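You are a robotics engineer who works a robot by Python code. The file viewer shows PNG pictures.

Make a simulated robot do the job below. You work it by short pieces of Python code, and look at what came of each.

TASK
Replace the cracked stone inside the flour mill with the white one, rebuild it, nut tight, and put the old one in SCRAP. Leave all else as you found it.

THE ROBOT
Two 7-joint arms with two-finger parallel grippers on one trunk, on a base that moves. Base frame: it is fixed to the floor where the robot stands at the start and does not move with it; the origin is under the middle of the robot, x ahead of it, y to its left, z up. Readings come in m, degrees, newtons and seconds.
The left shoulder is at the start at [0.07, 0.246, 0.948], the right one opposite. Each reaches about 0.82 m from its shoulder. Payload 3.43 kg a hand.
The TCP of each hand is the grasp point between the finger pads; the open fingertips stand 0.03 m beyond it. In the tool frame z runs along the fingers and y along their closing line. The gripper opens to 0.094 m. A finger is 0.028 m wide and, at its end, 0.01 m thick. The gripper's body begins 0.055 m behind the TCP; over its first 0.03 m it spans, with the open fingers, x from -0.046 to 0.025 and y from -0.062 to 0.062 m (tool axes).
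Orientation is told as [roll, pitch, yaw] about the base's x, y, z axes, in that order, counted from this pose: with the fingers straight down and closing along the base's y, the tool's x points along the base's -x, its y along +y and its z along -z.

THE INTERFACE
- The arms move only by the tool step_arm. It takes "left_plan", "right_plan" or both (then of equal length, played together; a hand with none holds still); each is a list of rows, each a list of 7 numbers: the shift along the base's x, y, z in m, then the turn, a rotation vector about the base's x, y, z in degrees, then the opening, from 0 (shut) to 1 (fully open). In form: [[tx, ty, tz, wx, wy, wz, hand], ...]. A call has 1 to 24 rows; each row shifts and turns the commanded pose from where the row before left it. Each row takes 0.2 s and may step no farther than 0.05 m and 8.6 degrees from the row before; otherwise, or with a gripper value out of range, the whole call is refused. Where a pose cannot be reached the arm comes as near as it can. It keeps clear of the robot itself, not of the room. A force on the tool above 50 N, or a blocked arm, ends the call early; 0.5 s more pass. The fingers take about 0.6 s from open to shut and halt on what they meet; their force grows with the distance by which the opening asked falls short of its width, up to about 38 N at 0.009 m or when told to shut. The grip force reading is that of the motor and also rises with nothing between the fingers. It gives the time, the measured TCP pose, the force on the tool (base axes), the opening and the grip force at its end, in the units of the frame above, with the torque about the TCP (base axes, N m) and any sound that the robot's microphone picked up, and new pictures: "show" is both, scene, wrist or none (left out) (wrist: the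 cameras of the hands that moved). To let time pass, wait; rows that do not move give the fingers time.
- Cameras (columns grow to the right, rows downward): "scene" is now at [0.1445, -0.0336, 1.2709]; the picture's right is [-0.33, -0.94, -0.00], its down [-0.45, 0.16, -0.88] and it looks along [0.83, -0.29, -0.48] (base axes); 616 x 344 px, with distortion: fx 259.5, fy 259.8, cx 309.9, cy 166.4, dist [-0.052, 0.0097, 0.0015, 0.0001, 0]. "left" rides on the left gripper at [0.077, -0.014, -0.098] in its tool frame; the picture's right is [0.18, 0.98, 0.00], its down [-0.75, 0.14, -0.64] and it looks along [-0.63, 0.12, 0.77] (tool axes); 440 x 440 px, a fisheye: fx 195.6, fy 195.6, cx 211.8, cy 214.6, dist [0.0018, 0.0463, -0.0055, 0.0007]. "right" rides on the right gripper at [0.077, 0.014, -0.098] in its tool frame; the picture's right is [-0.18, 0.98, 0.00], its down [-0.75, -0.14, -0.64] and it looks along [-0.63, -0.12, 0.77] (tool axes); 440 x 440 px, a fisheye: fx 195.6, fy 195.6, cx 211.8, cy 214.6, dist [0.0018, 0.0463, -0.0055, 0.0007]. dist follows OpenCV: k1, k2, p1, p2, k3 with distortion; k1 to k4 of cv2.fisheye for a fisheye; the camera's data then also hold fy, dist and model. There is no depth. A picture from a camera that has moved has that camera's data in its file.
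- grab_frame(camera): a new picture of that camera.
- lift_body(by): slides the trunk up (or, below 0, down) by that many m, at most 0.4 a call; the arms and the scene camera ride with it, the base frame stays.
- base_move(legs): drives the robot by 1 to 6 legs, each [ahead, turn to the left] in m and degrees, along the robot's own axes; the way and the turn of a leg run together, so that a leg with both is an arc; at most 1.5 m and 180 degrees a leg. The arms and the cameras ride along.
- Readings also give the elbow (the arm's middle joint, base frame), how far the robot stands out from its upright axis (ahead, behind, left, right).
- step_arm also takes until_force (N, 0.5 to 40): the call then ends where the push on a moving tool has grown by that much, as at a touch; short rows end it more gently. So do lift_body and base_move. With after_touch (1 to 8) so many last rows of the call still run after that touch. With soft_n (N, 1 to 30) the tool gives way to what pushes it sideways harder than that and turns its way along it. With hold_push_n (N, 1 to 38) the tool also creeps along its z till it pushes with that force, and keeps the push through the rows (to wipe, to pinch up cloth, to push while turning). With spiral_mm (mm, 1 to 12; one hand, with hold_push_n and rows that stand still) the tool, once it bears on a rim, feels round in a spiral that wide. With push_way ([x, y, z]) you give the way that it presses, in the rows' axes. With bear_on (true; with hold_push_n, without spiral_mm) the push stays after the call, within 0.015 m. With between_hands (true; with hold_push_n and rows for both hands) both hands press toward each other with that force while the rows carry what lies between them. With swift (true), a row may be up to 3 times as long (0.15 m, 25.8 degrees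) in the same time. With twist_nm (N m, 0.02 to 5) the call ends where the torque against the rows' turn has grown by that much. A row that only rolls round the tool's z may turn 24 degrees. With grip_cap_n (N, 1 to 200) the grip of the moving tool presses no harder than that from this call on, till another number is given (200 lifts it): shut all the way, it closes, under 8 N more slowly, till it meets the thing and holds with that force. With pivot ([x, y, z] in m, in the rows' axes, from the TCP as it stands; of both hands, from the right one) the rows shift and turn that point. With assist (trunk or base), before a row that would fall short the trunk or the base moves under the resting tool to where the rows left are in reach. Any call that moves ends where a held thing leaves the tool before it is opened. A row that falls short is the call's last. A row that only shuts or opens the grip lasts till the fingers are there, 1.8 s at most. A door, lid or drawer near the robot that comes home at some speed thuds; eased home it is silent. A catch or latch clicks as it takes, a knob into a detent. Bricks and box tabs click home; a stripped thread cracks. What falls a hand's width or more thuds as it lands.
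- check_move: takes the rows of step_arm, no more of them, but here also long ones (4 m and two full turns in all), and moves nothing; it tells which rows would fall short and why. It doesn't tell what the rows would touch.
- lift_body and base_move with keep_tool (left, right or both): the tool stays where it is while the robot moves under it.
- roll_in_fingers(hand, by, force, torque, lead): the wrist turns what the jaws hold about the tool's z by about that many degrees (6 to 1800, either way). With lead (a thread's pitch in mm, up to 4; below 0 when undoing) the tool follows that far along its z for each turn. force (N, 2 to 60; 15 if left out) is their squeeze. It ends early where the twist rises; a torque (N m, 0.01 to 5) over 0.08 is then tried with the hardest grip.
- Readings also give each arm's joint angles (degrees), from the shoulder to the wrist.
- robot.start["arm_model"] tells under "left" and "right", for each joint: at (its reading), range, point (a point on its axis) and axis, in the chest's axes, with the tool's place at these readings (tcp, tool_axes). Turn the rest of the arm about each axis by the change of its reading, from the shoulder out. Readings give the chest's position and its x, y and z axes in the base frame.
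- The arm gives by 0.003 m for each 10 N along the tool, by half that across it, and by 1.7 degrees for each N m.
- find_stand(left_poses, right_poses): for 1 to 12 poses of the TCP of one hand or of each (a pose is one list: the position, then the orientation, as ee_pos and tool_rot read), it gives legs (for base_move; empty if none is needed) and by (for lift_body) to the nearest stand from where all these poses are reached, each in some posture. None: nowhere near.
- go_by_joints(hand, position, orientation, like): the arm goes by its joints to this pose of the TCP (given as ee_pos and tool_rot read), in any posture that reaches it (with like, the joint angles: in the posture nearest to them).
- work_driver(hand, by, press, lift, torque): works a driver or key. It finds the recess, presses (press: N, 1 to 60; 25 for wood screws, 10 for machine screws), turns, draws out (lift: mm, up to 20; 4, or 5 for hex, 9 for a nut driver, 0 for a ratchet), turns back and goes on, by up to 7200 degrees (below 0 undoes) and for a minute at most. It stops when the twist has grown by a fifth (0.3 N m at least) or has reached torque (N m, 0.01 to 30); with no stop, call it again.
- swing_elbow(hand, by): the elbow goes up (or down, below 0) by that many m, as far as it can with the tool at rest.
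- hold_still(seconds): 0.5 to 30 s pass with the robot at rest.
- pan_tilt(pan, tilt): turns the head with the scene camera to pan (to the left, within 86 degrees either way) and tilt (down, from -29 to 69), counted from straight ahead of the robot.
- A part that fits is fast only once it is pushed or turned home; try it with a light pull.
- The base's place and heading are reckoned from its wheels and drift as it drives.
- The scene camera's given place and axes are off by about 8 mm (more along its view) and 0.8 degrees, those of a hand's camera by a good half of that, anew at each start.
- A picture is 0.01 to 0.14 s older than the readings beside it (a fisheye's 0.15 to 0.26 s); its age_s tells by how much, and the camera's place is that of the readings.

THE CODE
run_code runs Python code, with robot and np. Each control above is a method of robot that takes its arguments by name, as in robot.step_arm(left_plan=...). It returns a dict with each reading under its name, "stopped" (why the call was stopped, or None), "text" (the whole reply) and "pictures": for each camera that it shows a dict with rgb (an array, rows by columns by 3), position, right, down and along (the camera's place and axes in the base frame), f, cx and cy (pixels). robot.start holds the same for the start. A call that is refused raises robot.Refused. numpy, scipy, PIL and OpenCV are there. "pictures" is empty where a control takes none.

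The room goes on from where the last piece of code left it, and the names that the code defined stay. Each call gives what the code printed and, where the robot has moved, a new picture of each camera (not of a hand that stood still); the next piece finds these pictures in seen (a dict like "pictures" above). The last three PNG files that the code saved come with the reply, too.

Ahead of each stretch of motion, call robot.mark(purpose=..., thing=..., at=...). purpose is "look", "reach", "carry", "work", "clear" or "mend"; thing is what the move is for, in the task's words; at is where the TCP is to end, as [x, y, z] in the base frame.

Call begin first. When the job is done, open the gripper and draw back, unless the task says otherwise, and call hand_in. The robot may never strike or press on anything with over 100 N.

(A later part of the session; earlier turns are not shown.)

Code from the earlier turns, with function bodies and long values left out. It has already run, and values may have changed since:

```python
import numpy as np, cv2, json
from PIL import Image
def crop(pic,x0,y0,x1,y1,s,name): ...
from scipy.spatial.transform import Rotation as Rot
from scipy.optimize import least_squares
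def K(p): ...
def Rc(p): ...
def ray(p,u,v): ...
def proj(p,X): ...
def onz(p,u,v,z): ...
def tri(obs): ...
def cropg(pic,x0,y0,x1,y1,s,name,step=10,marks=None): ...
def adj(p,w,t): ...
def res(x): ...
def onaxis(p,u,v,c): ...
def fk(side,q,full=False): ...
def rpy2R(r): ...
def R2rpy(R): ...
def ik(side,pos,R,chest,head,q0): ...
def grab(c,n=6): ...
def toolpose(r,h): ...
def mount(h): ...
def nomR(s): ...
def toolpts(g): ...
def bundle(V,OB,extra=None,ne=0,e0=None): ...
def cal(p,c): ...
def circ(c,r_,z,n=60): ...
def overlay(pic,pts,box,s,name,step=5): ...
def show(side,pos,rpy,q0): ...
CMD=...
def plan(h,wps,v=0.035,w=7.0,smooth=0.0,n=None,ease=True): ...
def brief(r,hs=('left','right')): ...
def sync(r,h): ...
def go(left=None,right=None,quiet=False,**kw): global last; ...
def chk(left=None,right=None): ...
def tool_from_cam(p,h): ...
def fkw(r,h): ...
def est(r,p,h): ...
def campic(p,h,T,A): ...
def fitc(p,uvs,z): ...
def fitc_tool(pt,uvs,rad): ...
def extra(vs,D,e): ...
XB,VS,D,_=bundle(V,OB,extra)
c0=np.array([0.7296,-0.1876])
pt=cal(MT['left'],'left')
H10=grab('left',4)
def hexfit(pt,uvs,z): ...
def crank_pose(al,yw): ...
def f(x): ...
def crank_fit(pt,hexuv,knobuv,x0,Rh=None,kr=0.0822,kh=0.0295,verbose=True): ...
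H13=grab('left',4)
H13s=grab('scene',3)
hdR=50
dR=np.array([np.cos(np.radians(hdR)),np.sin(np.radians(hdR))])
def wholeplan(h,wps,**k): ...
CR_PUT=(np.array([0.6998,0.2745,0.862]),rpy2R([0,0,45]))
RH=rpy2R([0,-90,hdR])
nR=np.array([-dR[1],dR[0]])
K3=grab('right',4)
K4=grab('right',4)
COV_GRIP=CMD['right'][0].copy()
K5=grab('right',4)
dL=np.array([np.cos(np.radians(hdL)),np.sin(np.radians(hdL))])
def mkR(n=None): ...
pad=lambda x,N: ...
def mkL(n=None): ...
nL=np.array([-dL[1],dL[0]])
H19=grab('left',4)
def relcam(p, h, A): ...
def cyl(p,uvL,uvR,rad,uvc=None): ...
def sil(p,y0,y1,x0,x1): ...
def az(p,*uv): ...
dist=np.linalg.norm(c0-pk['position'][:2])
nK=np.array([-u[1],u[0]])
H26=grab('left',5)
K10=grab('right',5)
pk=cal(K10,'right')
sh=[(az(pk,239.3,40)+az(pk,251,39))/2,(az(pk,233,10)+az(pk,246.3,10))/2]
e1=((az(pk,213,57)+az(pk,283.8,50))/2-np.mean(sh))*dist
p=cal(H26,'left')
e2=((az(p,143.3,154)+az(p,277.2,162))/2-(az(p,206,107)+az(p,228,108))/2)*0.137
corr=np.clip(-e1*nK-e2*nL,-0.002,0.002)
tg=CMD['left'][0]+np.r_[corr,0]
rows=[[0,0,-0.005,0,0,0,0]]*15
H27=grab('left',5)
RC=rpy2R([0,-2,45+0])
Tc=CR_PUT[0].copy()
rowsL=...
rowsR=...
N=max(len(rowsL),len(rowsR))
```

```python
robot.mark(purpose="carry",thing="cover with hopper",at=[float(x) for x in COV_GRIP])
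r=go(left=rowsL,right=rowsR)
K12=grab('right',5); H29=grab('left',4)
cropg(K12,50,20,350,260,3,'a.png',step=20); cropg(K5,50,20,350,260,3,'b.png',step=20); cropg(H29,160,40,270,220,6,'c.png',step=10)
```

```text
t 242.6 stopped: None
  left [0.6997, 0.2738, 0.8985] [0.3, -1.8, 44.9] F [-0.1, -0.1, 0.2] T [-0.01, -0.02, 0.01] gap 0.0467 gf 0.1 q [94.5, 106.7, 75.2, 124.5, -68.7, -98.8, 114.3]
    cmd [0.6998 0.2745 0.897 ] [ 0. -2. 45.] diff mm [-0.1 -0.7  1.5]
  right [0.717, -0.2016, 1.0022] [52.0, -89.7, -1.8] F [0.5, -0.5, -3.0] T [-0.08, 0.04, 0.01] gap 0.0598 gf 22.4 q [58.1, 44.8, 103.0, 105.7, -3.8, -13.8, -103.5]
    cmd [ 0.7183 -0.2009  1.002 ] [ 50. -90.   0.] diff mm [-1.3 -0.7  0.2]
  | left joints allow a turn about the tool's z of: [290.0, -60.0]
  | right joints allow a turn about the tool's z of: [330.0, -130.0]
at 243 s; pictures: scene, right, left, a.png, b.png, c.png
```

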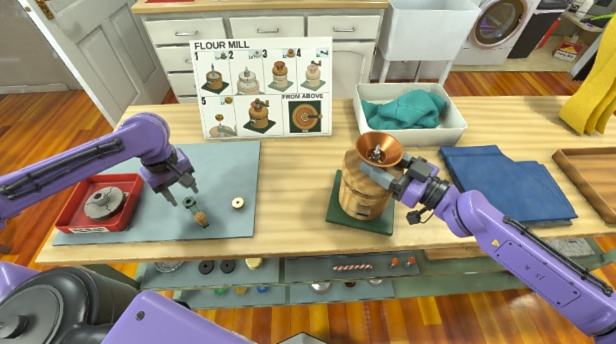

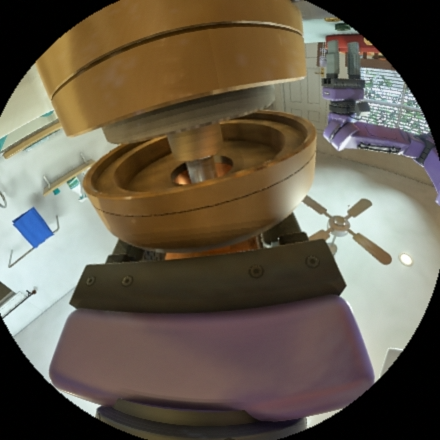

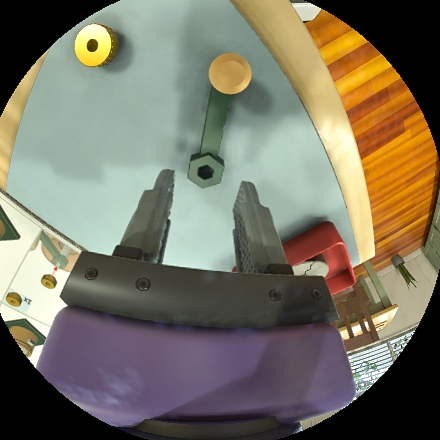

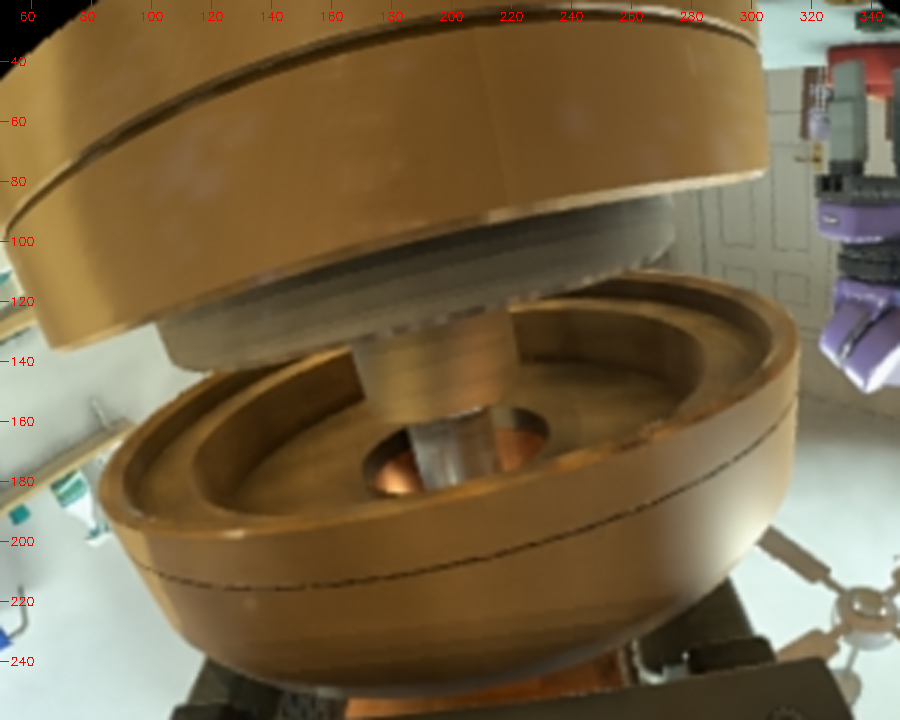

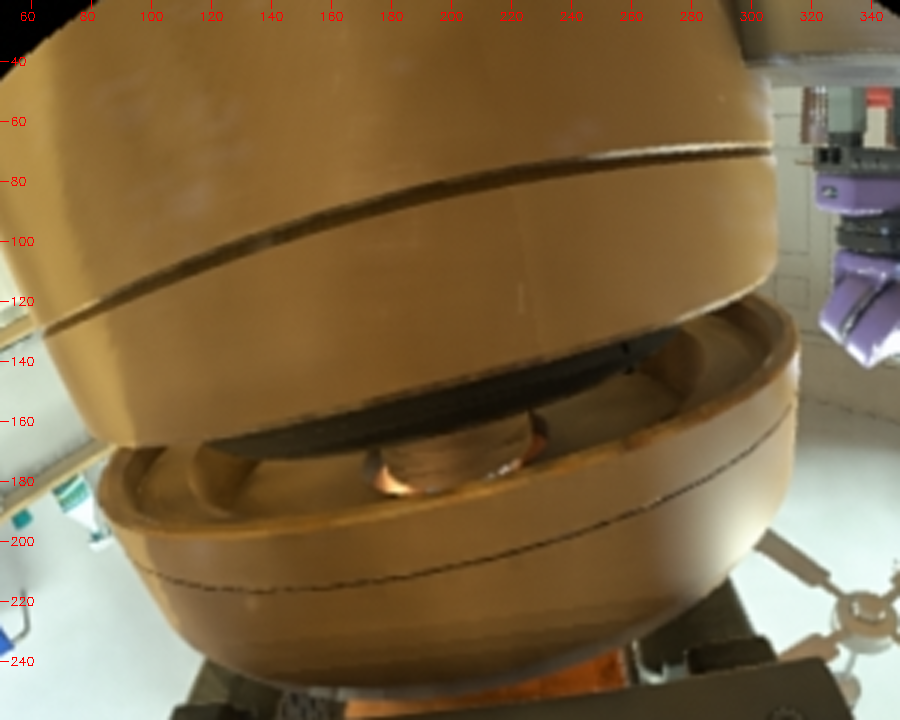

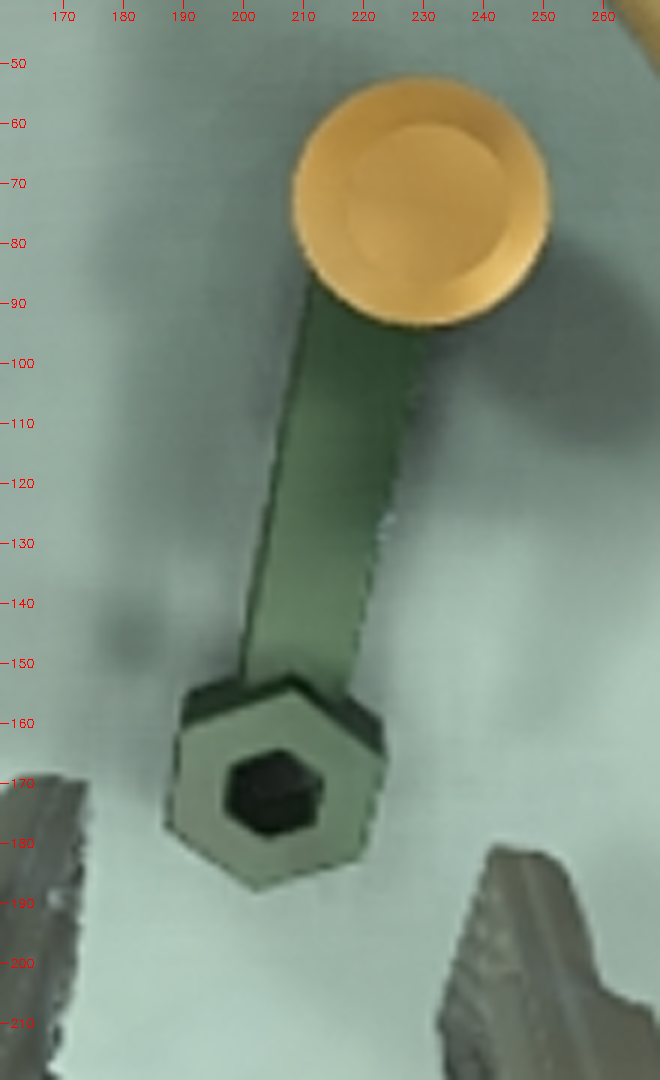

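```python
def edgeLR(pic,v,u0,u1):
    im=cv2.GaussianBlur(pic['rgb'].astype(np.float32),(0,0),0.6)[v-1:v+2,u0:u1].mean(0); g=np.linalg.norm(np.diff(im,axis=0),axis=1); i=int(np.argmax(g))
    a,b,c=g[max(i-1,0)],g[i],g[min(i+1,len(g)-1)]; return (u0+i+0.5+0.5*(a-c)/(a-2*b+c),v)
ZR=Rot.from_euler('z',-hdR,degrees=True).as_matrix()[:2,:2]
for n,Kp,lL,lR in [('now',K12,(120,52,70),(65,298,312)),('lift',K5,(150,66,84),(95,302,315)),('seat',K4,(150,70,88),(100,302,315))]:
    A=tool_from_cam(Kp,'right')[1]; q=relcam(Kp,'right',A); a=edgeLR(Kp,*lL); b=edgeLR(Kp,*lR)
    print(n,np.round(a,1),np.round(b,1),'housing',ZR@cyl(q,a,b,0.0635),'cover',ZR@cyl(q,(82.5,185),(316.3,135),0.0682))
xc29=crank_fit(pt,[(208,154.7),(223.7,166.3),(219.7,182.5),(202.3,187.7),(187.3,177),(189.7,161)],(230.6,73.3),[0,0,.055,0,0,0,.017],Rh=0.01665)
xc16=crank_fit(pt,[(209.7,177),(228.2,190.5),(223.5,209.7),(202.3,215.3),(185,204),(186.7,184.7)],(242.5,73.3),[0,0,.02,0,0,0,.017],Rh=0.01665)
xc13=crank_fit(pt,[(208.7,177),(227.2,191),(222.7,209.7),(201.7,215),(np.nan,np.nan),(186.7,183.7)],(241.7,75),[0,0,.02,0,0,0,.017],Rh=0.01665)
```

```text
now [ 55.7 120. ] [305.4  65. ] housing [ 0.0179 -0.0001] cover [0.0199 0.0008]
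lift [ 72.2 150. ] [308.6  95. ] housing [0.0179 0.0009] cover [0.0199 0.0007]
seat [ 75.2 150. ] [307.2 100. ] housing [0.0192 0.0009] cover [0.0195 0.0007]
pos [ 0.0016 -0.0011  0.0566] yaw,pitch,roll [0.4567 3.2321 0.4766] Rh 0.016594746842906904 sd [0.0007 0.0001 0.0013 0.2628 1.2493 0.6627 0.0001] res [ 1.9 -0.3  0.2 -0.  -0.3 -0.3 -0.9 -0.6 -0.2  1.7 -0.4 -0.6 -0.7  0.3
 -0.6  0.2]
pos [-0.0003  0.0006  0.0213] yaw,pitch,roll [ 0.3366 -0.3319  1.2999] Rh 0.016632555064644467 sd [0.0005 0.0001 0.0007 0.2192 0.9439 0.5253 0.0001] res [ 1.5  0.3  0.8  0.4 -1.  -1.5 -0.1  0.2 -1.8  0.6  1.   0.1 -0.8 -0.1
 -0.2  0.4]
pos [-0.0011  0.0001  0.0225] yaw,pitch,roll [ 1.0821 -0.5817  0.0922] Rh 0.01665957823630355 sd [0.0005 0.0001 0.0007 0.2364 1.0476 0.6279 0.0001] res [ 3.   0.   1.2 -0.4 -1.9 -1.  -1.5  0.  -0.4  1.5 -1.1 -0.4  0.1  0. ]
at 243 s; pictures: none, as the robot has not moved
```

```python
tg=CMD['right'][0]+np.r_[-0.0014*dR-0.0009*nR,0]
rows=plan('right',[(np.r_[tg[:2],0.992],None,0)],n=2,ease=False)+[[0,0,-0.004,0,0,0,0]]*7
r=go(right=rows,until_force=9)
K13=grab('right',5); K13s=grab('scene',3)
cropg(K13,60,60,360,290,3,'a.png',step=20); cropg(K4,60,60,360,290,3,'b.png',step=20)
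```

```text
STOPPED stopped in row 9 (right hand): the force on the tool changed by as much as was asked; the commanded pose now lies on the row's line, as far along as the tool got
t 245.1 stopped: stopped in row 9 (right hand): the force on the tool changed by as much as was asked; the commanded pose now lies on the row's line, as far along as the tool got
  right [0.718, -0.2039, 0.9716] [25.2, -89.6, 25.0] F [1.1, 1.6, 0.1] T [-0.12, 0.1, 0.05] gap 0.0592 gf 22.3 q [53.3, 43.2, 104.8, 102.5, -4.1, -16.6, -106.0]
    cmd [ 0.718  -0.2039  0.9716] [ 25.2 -89.6  25. ] diff mm [0. 0. 0.]
  | right joints allow a turn about the tool's z of: [330.0, -120.0]
  | stopped in row 9 (right hand): the force on the tool changed by as much as was asked; the commanded pose now lies on the row's line, as far along as the tool got
at 245 s; pictures: scene, right, a.png, b.png
```

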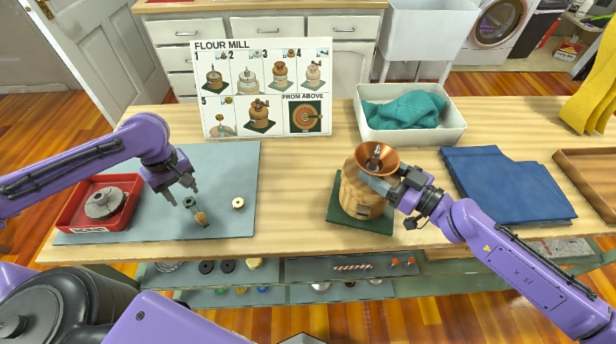

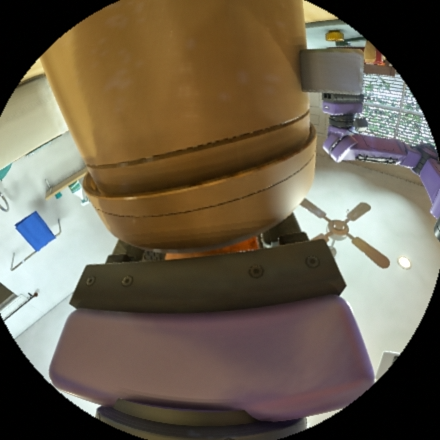

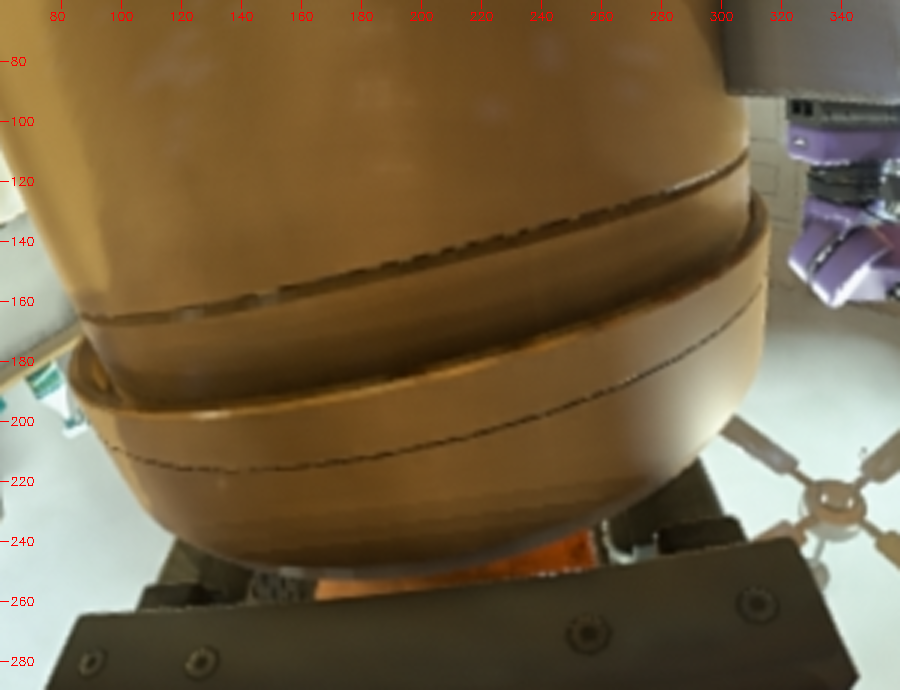

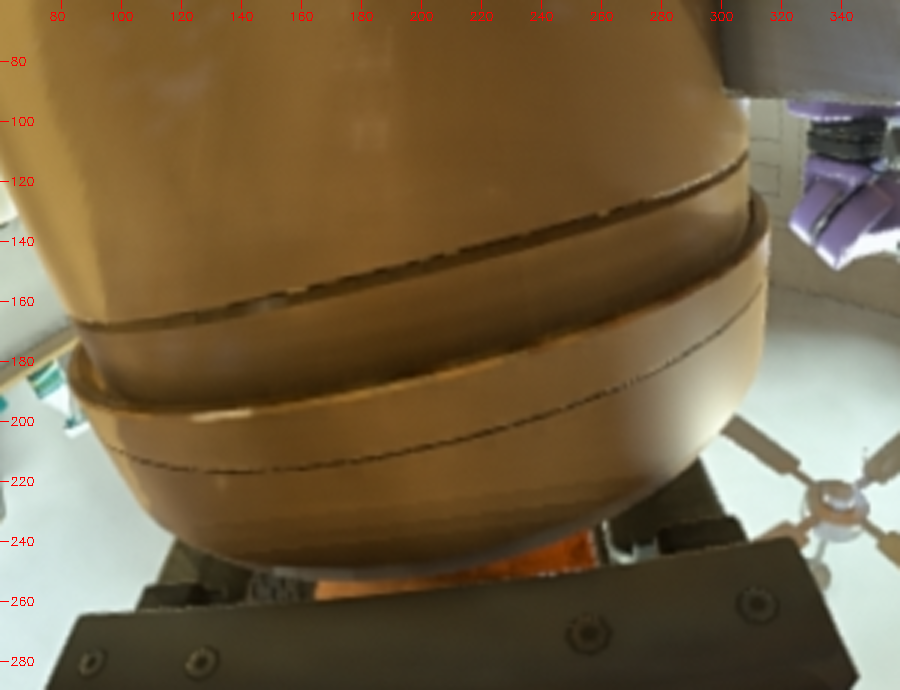

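```python
robot.mark(purpose="clear",thing="cover with hopper",at=[0.605,-0.336,1.10])
r=go(right=[[0,0,0,0,0,0,1.0]],quiet=True)
K14=grab('right',4)
CMD['right'][1]=RH.copy(); pR=CMD['right'][0].copy()
rowsR=plan('right',[(pR+np.r_[-0.02*dR,0.004],None,1),(np.r_[c0-0.11*dR,0.985],None,1),(np.r_[c0-0.185*dR,1.10],None,1)],v=0.03,smooth=0.5)
A=CMD['left'][1]; tgL=CMD['left'][0]+A@np.array([0.0018,-0.0011,0.0566-0.0208]); print(tgL)
rowsL=plan('left',[(tgL,rpy2R([0,-2,44.6]),0.45)],v=0.012)
N=max(len(rowsL),len(rowsR)); t=robot.check_move(left_plan=pad(rowsL,N),right_plan=pad(rowsR,N))['text']; print(t)
if t.startswith('every'):
    robot.mark(purpose="reach",thing="crank",at=[float(x) for x in tgL])
    r=go(left=rowsL,right=rowsR)
    H30=grab('left',4); K15=grab('right',5)
    cropg(H30,160,150,260,240,10,'a.png',step=5); cropg(H30,190,30,290,130,8,'b.png',step=5); cropg(K15,130,0,290,130,7,'c.png',step=10)
```

```text
[0.7002 0.2733 0.8612]
every row is in reach
t 249.1 stopped: None
  left [0.6999, 0.2737, 0.8621] [0.3, -1.8, 44.4] F [-0.4, 0.5, 0.8] T [0.0, -0.02, -0.03] gap 0.0423 gf 0.1 q [93.0, 104.6, 70.1, 122.6, -75.1, -90.9, 111.7]
    cmd [0.7002 0.2733 0.8612] [ 0.  -2.  44.6] diff mm [-0.3  0.4  0.9]
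  right [0.6115, -0.3294, 1.0992] [27.6, -89.6, 22.6] F [-0.1, -0.2, 0.2] T [-0.02, 0.02, -0.01] gap 0.0933 gf 0.0 q [61.1, 79.5, 111.7, 124.5, 4.5, -30.7, -87.4]
    cmd [ 0.6107 -0.3293  1.1   ] [ 50. -90.   0.] diff mm [ 0.8 -0.1 -0.8]
  | left joints allow a turn about the tool's z of: [280.0, -60.0]
  | right joints allow a turn about the tool's z of: [300.0, -100.0]
at 249 s; pictures: scene, right, left, a.png, b.png, c.png
```

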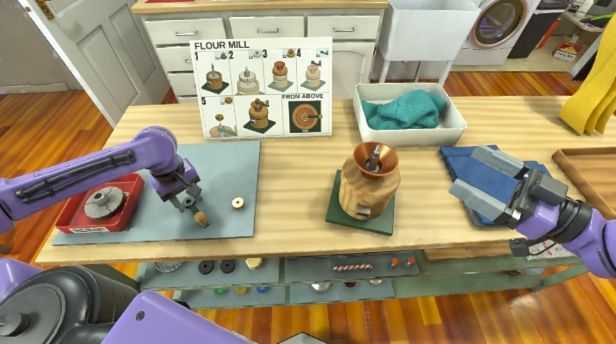

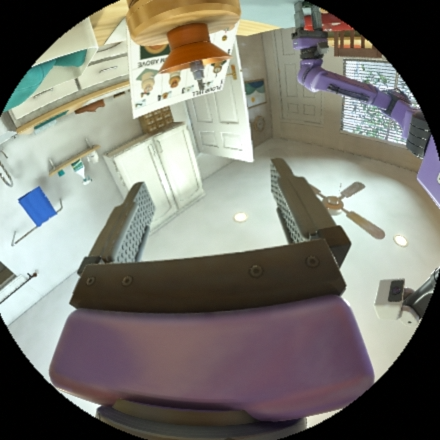

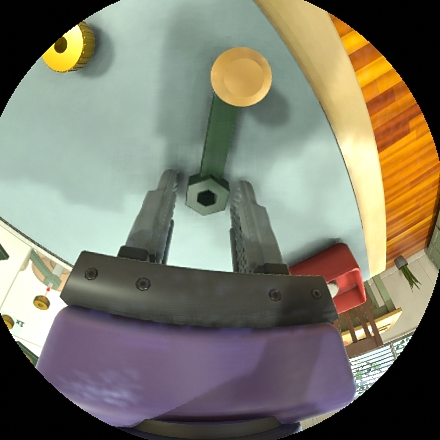

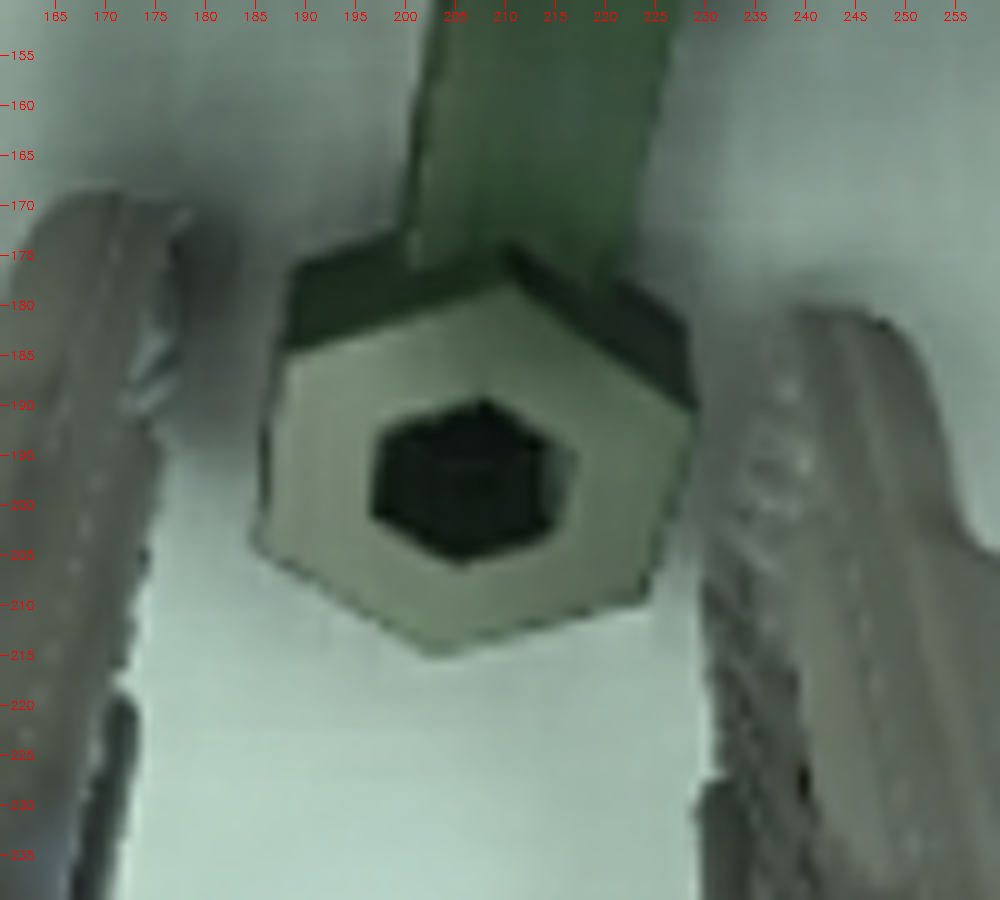

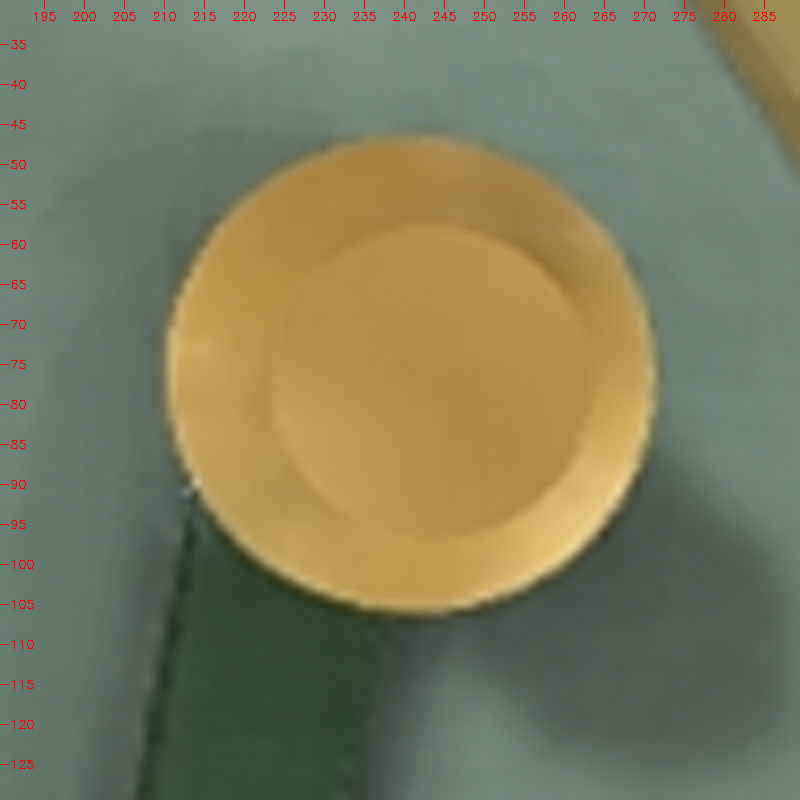

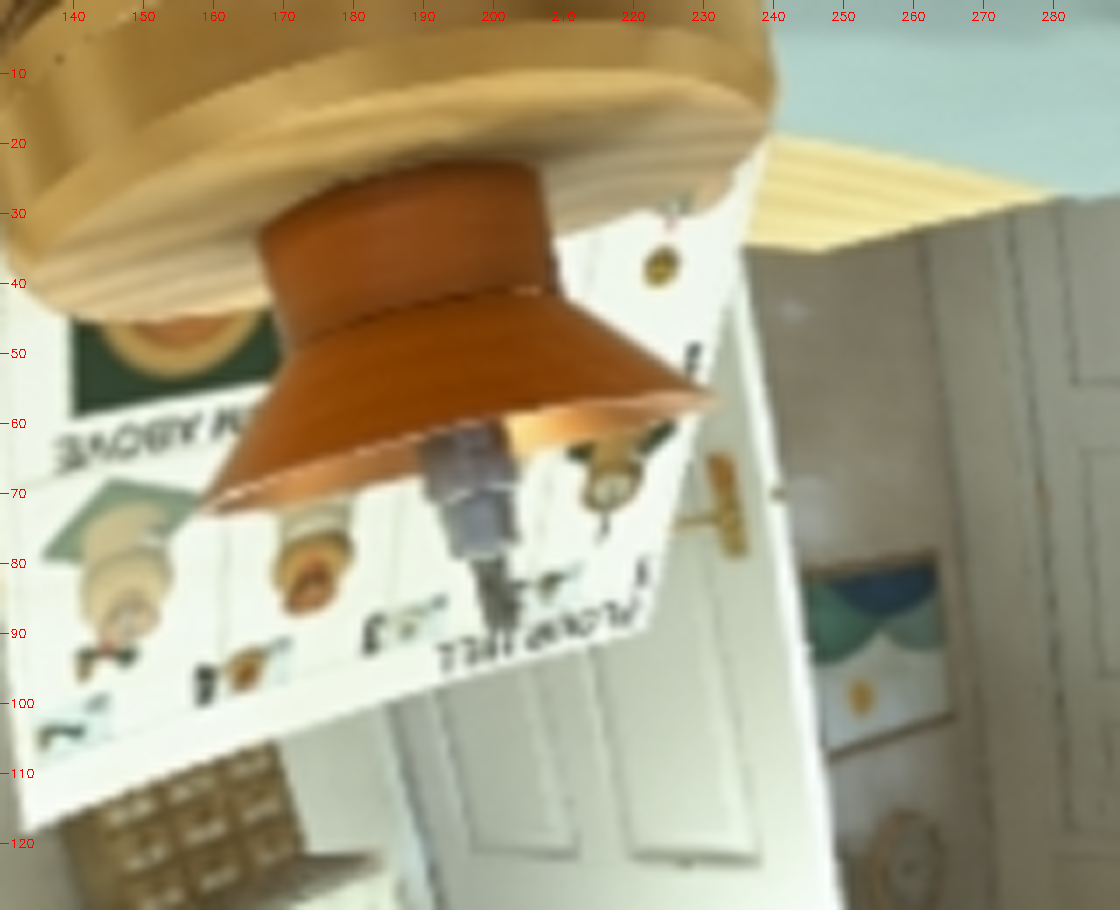

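```python
sh=CMD['left'][1]@np.array([0,0.001,0])
r=go(left=[[sh[0],sh[1],0,0,0,0,0.38],[0,0,0,0,0,0,0.0]])
Tab=np.array([0.7296,-0.1867,1.083])
def mk(): return plan('left',[([0.705,0.27,0.93],[0,0,45],0),([0.735,0.05,1.07],[0,0,55],0),(Tab+[0,0.03,0.022],[0,0,75],0),(Tab,[0,0,78.1],0)],v=0.034,smooth=0.7)
rows=mk(); print(len(rows)); print(np.cumsum(np.array(rows)[:,:3],0)+CMD['left'][0]); chk(left=rows)
```

```text
t 250.2 stopped: None
  left [0.7002, 0.273, 0.8628] [0.3, -1.8, 44.4] F [-0.3, -0.1, 0.4] T [-0.03, 0.06, 0.01] gap 0.029 gf 37.9 q [93.0, 104.7, 70.0, 122.4, -75.0, -90.9, 111.3]
    cmd [0.6995 0.274  0.8612] [ 0.  -2.  44.6] diff mm [ 0.7 -1.   1.6]
  | left joints allow a turn about the tool's z of: [280.0, -60.0]
19
[[ 0.7008  0.273   0.8775]
 [ 0.7035  0.2691  0.909 ]
 [ 0.7066  0.2557  0.9349]
 [ 0.7103  0.2314  0.9544]
 [ 0.714   0.204   0.972 ]
 [ 0.7178  0.1764  0.9895]
 [ 0.7215  0.1489  1.0071]
 [ 0.7253  0.1213  1.0246]
 [ 0.729   0.0938  1.0421]
 [ 0.7324  0.0658  1.0586]
 [ 0.7341  0.0361  1.0707]
 [ 0.7338  0.0042  1.0777]
 [ 0.733  -0.0281  1.0832]
 [ 0.7321 -0.0605  1.0887]
 [ 0.7313 -0.0929  1.0942]
 [ 0.7304 -0.1251  1.0989]
 [ 0.7298 -0.1559  1.0976]
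 [ 0.7296 -0.1771  1.0886]
 [ 0.7296 -0.1867  1.083 ]]
every row is in reach
at 250 s; pictures: scene, left
```

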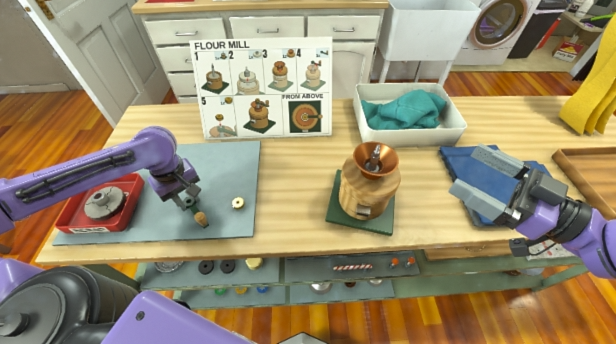

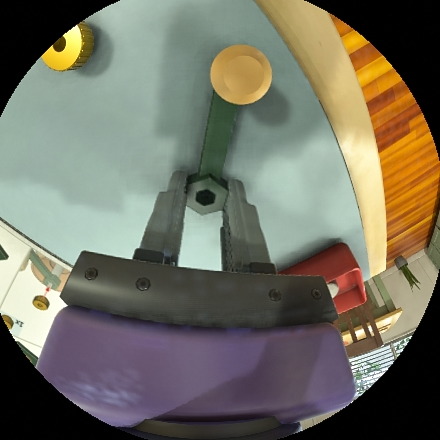

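```python
robot.mark(purpose="carry",thing="crank",at=[0.7296,-0.1867,1.046])
r=go(left=rows)
H31=grab('left',5); K16=grab('right',5); K16s=grab('scene',4)
cropg(H31,140,100,280,240,7,'a.png',step=10); cropg(H13,140,100,280,240,7,'b.png',step=10); cropg(K16,120,50,250,150,8,'c.png',step=10)
```

```text
t 254.5 stopped: None
  left [0.7301, -0.1883, 1.0829] [0.3, -0.1, 77.7] F [-0.9, -1.1, -1.3] T [0.07, -0.01, -0.01] gap 0.029 gf 37.7 q [133.0, 9.2, 50.5, 79.1, -13.9, -90.4, 172.6]
    cmd [ 0.7296 -0.1867  1.083 ] [ 0.   0.  78.1] diff mm [ 0.5 -1.6 -0.1]
  | left joints allow a turn about the tool's z of: [360.0, -30.0]
at 254 s; pictures: scene, right, left, a.png, b.png, c.png
```

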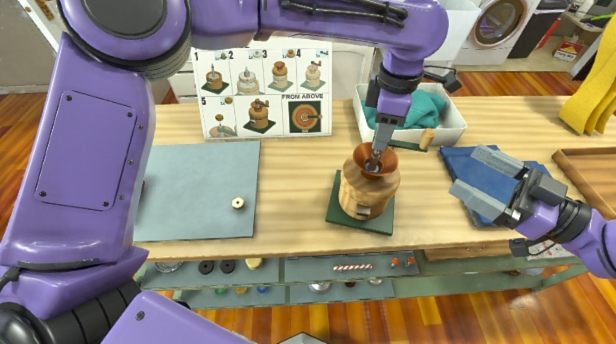

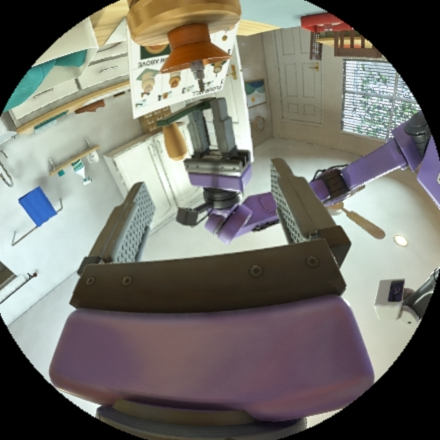

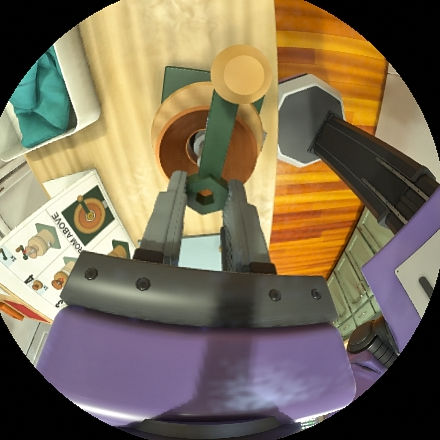

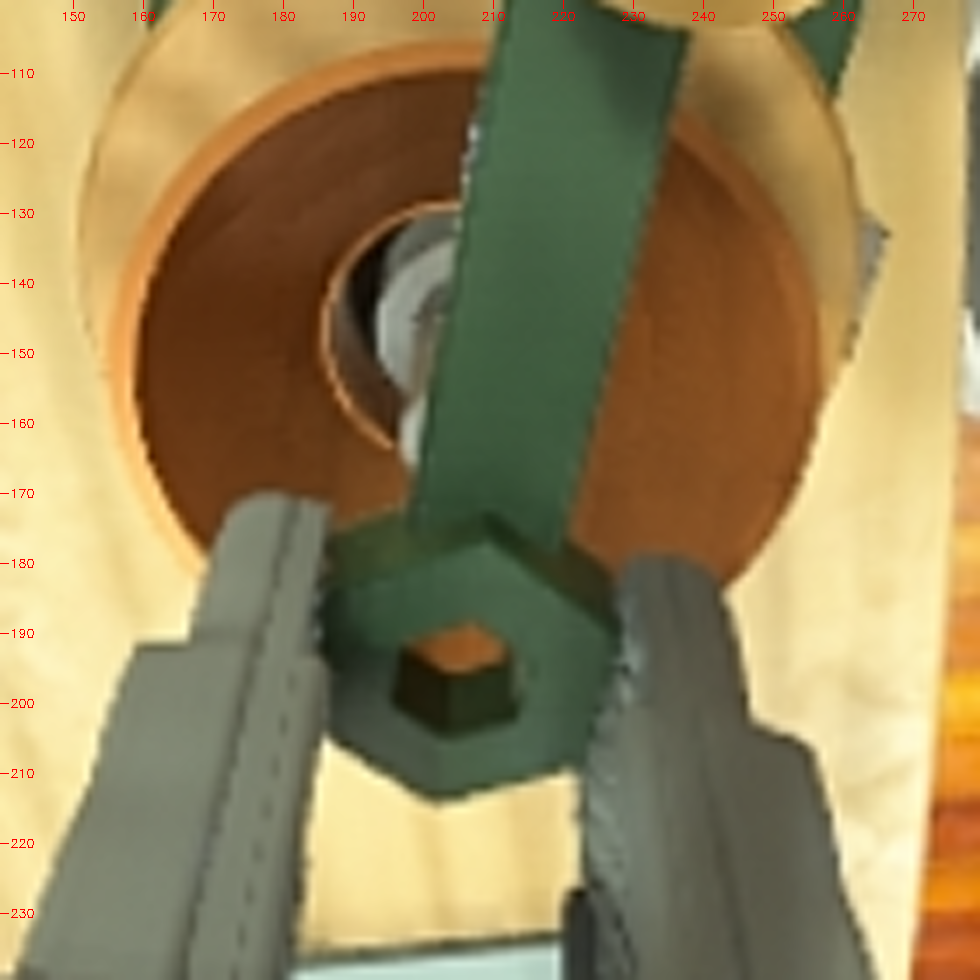

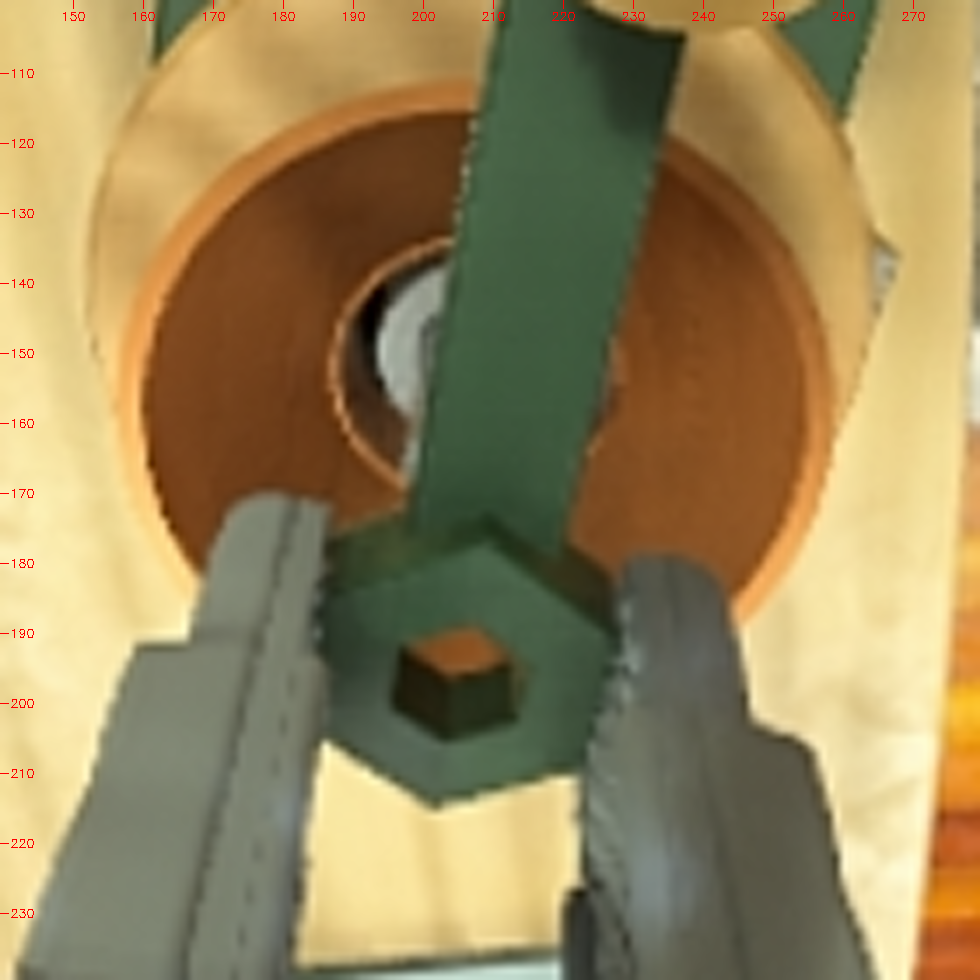

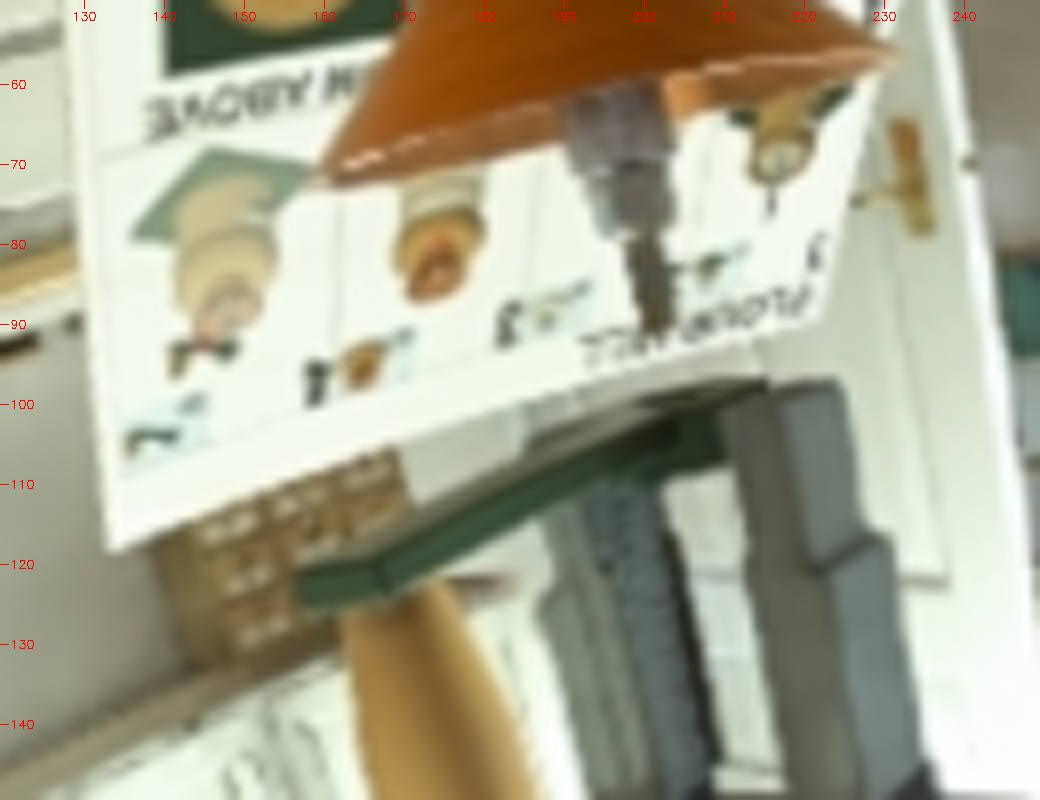

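```python
pk=cal(K15,'right')
for n,uv in dict(rimL=(158.5,72),rimR=(231.5,56.7),necktopL=(170.3,51),necktopR=(209.3,41.3),neckbotL=(166.7,34),neckbotR=(207,25),shL=(190.5,70),shR=(203,68),stud=(201.7,90)).items(): print(n,np.round(onaxis(pk,*uv,c0),4))
M=np.vstack([circ(c0,.049,1.0035),circ(c0,.065,.9555,90),circ(c0,.0685,.949,90),circ(c0,.0685,.925,90)])
H30s=dict(K16s)
overlay(cal(K16s,'scene'),M,(330,130,410,215),12,'a.png'); overlay(cal(H13s,'scene'),M,(330,130,410,215),12,'b.png')
a=K14['rgb'][60:290,60:360]; b=K3['rgb'][60:290,60:360]
Image.fromarray(cv2.resize(np.vstack([a,b]),None,fx=2.6,fy=2.6,interpolation=cv2.INTER_CUBIC)).save('c.png')
```

```text
rimL [ 1.0027 -0.0491]
rimR [1.0039 0.0461]
necktopL [ 0.9796 -0.0279]
necktopR [0.9785 0.0226]
neckbotL [ 0.9567 -0.0269]
neckbotR [0.957 0.024]
shL [ 1.0106 -0.0088]
shR [1.0116 0.0076]
stud [ 1.0406 -0.0004]
at 254 s; pictures: a.png, b.png, c.png
```

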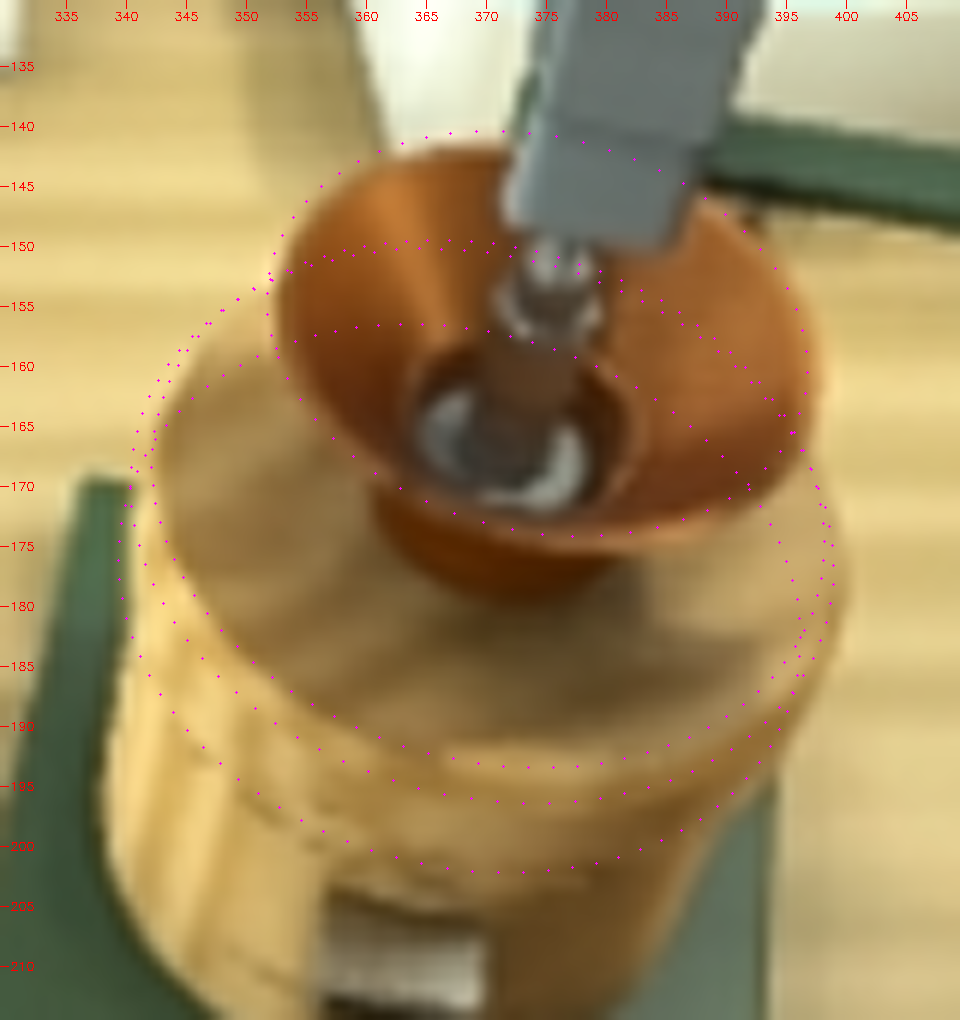

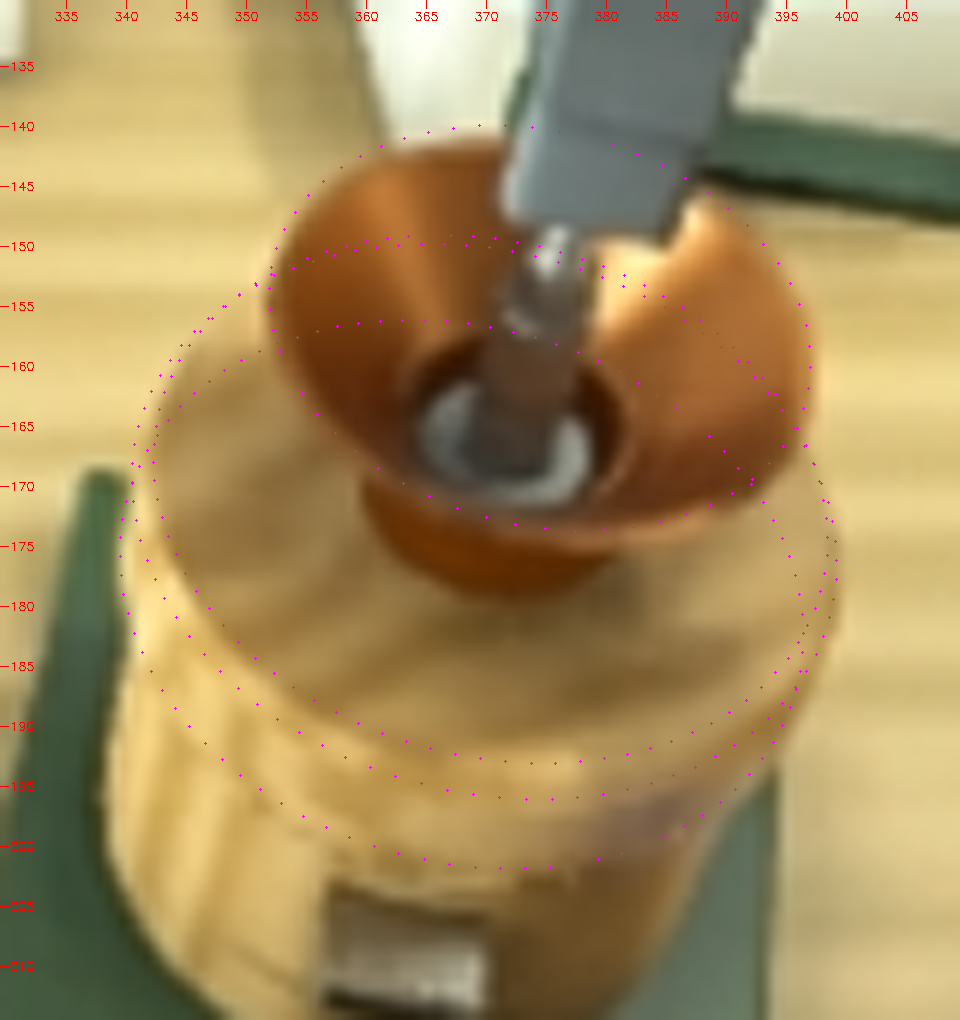

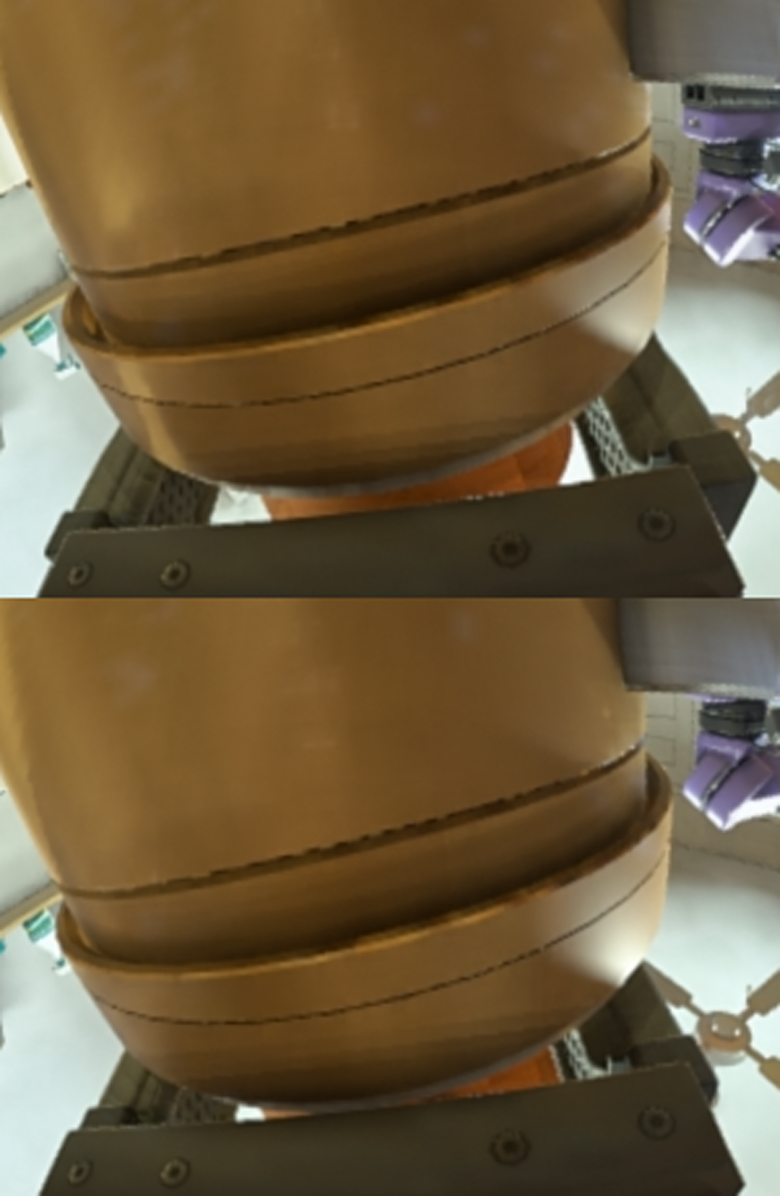

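```python
pk=cal(K16,'right'); print('hole',onaxis(pk,204.7,99.7,c0),'stud',onaxis(pk,201.7,90,c0))
def relpose(Ha,Hb,Ta,Aa,mask_extra=None):
    """pose of the left tool in picture Hb, given its pose (Ta,Aa) in picture Ha; uses table, card and floor features"""
    pa=campic(Ha,'left',Ta,Aa)
    ga,gb=[cv2.cvtColor(h['rgb'],cv2.COLOR_RGB2GRAY).astype(np.float32) for h in (Ha,Hb)]
    hp=lambda g:np.clip(128+3*(cv2.GaussianBlur(g,(0,0),0.7)-cv2.GaussianBlur(g,(0,0),5)),0,255).astype(np.uint8)
    ga,gb=hp(ga),hp(gb)
    m=np.zeros((440,440),np.uint8); cv2.circle(m,(212,215),215,255,-1); m[245:,55:345]=0; m[300:]=0; m[160:280,118:290]=0
    cv2.circle(m,(207,140),66,0,-1)
    if mask_extra: mask_extra(m)
    f=cv2.goodFeaturesToTrack(ga,400,0.03,5,mask=m); g,s,e=cv2.calcOpticalFlowPyrLK(ga,gb,f,None,winSize=(13,13),maxLevel=2)
    f2,_,_=cv2.calcOpticalFlowPyrLK(gb,ga,g,None,winSize=(13,13),maxLevel=2); ok=(s[:,0]==1)&(np.linalg.norm(f2-f,axis=2)[:,0]<0.2)
    f,g=f[ok,0],g[ok,0]; X=[]
    cn=np.cross(D['cTR']-D['ctop'],D['cTL']-D['ctop']); cn/=np.linalg.norm(cn)
    for uv in f:
        d=ray(pa,*uv); o_=pa['position']; t=(D['ctop']-o_)@cn/(d@cn); Y=o_+t*d
        if t>0 and Y[2]>0.825 and Y[2]<1.08 and -0.1<Y[1]<0.32: X.append(Y); continue
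        Y=onz(pa,*uv,0.828) if d[2]<-0.05 else None
        if Y is not None and 0.575<Y[0]<1.15 and -1<Y[1]<0.6: X.append(Y); continue
        X.append(onz(pa,*uv,0) if d[2]<-0.4 else o_+2.5*d)
    X=np.array(X)
    def fr(x): return (proj(campic(Hb,'left',Ta+x[:3],Rot.from_rotvec(x[3:]).as_matrix()@Aa),X)-g).ravel()
    o=least_squares(fr,np.zeros(6),loss='cauchy',f_scale=0.3,x_scale=0.001)
    print('n',len(X),'median res',np.median(np.abs(o.fun)),'shift mm',o.x[:3]*1000,'rot deg',np.degrees(o.x[3:]))
    return Ta+o.x[:3],Rot.from_rotvec(o.x[3:]).as_matrix()@Aa
def mk1(m): m[35:175,195:280]=0; m[110:,300:]=0
T13,A13=np.array([0.7296,-0.1867,1.0811]),rpy2R([-0.2,-0.2,78.0])
T31,A31=relpose(H13,H31,T13,A13,mk1); print(T31,R2rpy(A31))
T10,A10=relpose(H13,H10,T13,A13,mk1); print(T10,R2rpy(A10))
p=campic(H10,'left',T10,A10)
for z in (1.037,1.039,1.041): print('stud in this frame',onz(p,205.5,195.3,z))
print('hole bottom then',T13+A13@[-0.001,0,0.036],'now',T31+A31@[-0.0005,0.0001,0.036])
```

```text
hole (np.float64(1.0545983673305834), np.float64(0.000351318976214473)) stud (np.float64(1.040463391199804), np.float64(-0.0007413259224725295))
n 95 median res 0.07247459755375019 shift mm [-0.2279  1.4778  3.0734] rot deg [ 0.2478  0.2814 -0.1951]
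[ 0.7294 -0.1852  1.0842] [ 0.1271 -0.3833 77.8033]
n 25 median res 0.19115789276625605 shift mm [ -1.2649  -1.241  -16.6549] rot deg [-0.3374 -0.0166 -4.8983]
[ 0.7283 -0.1879  1.0644] [-0.3003  0.1225 73.1017]
stud in this frame [ 0.7287 -0.1853  1.037 ]
stud in this frame [ 0.7285 -0.1867  1.039 ]
stud in this frame [ 0.7283 -0.188   1.041 ]
hole bottom then [ 0.73   -0.1856  1.0451] now [ 0.7294 -0.1845  1.0482]
at 254 s; pictures: none, as the robot has not moved
```

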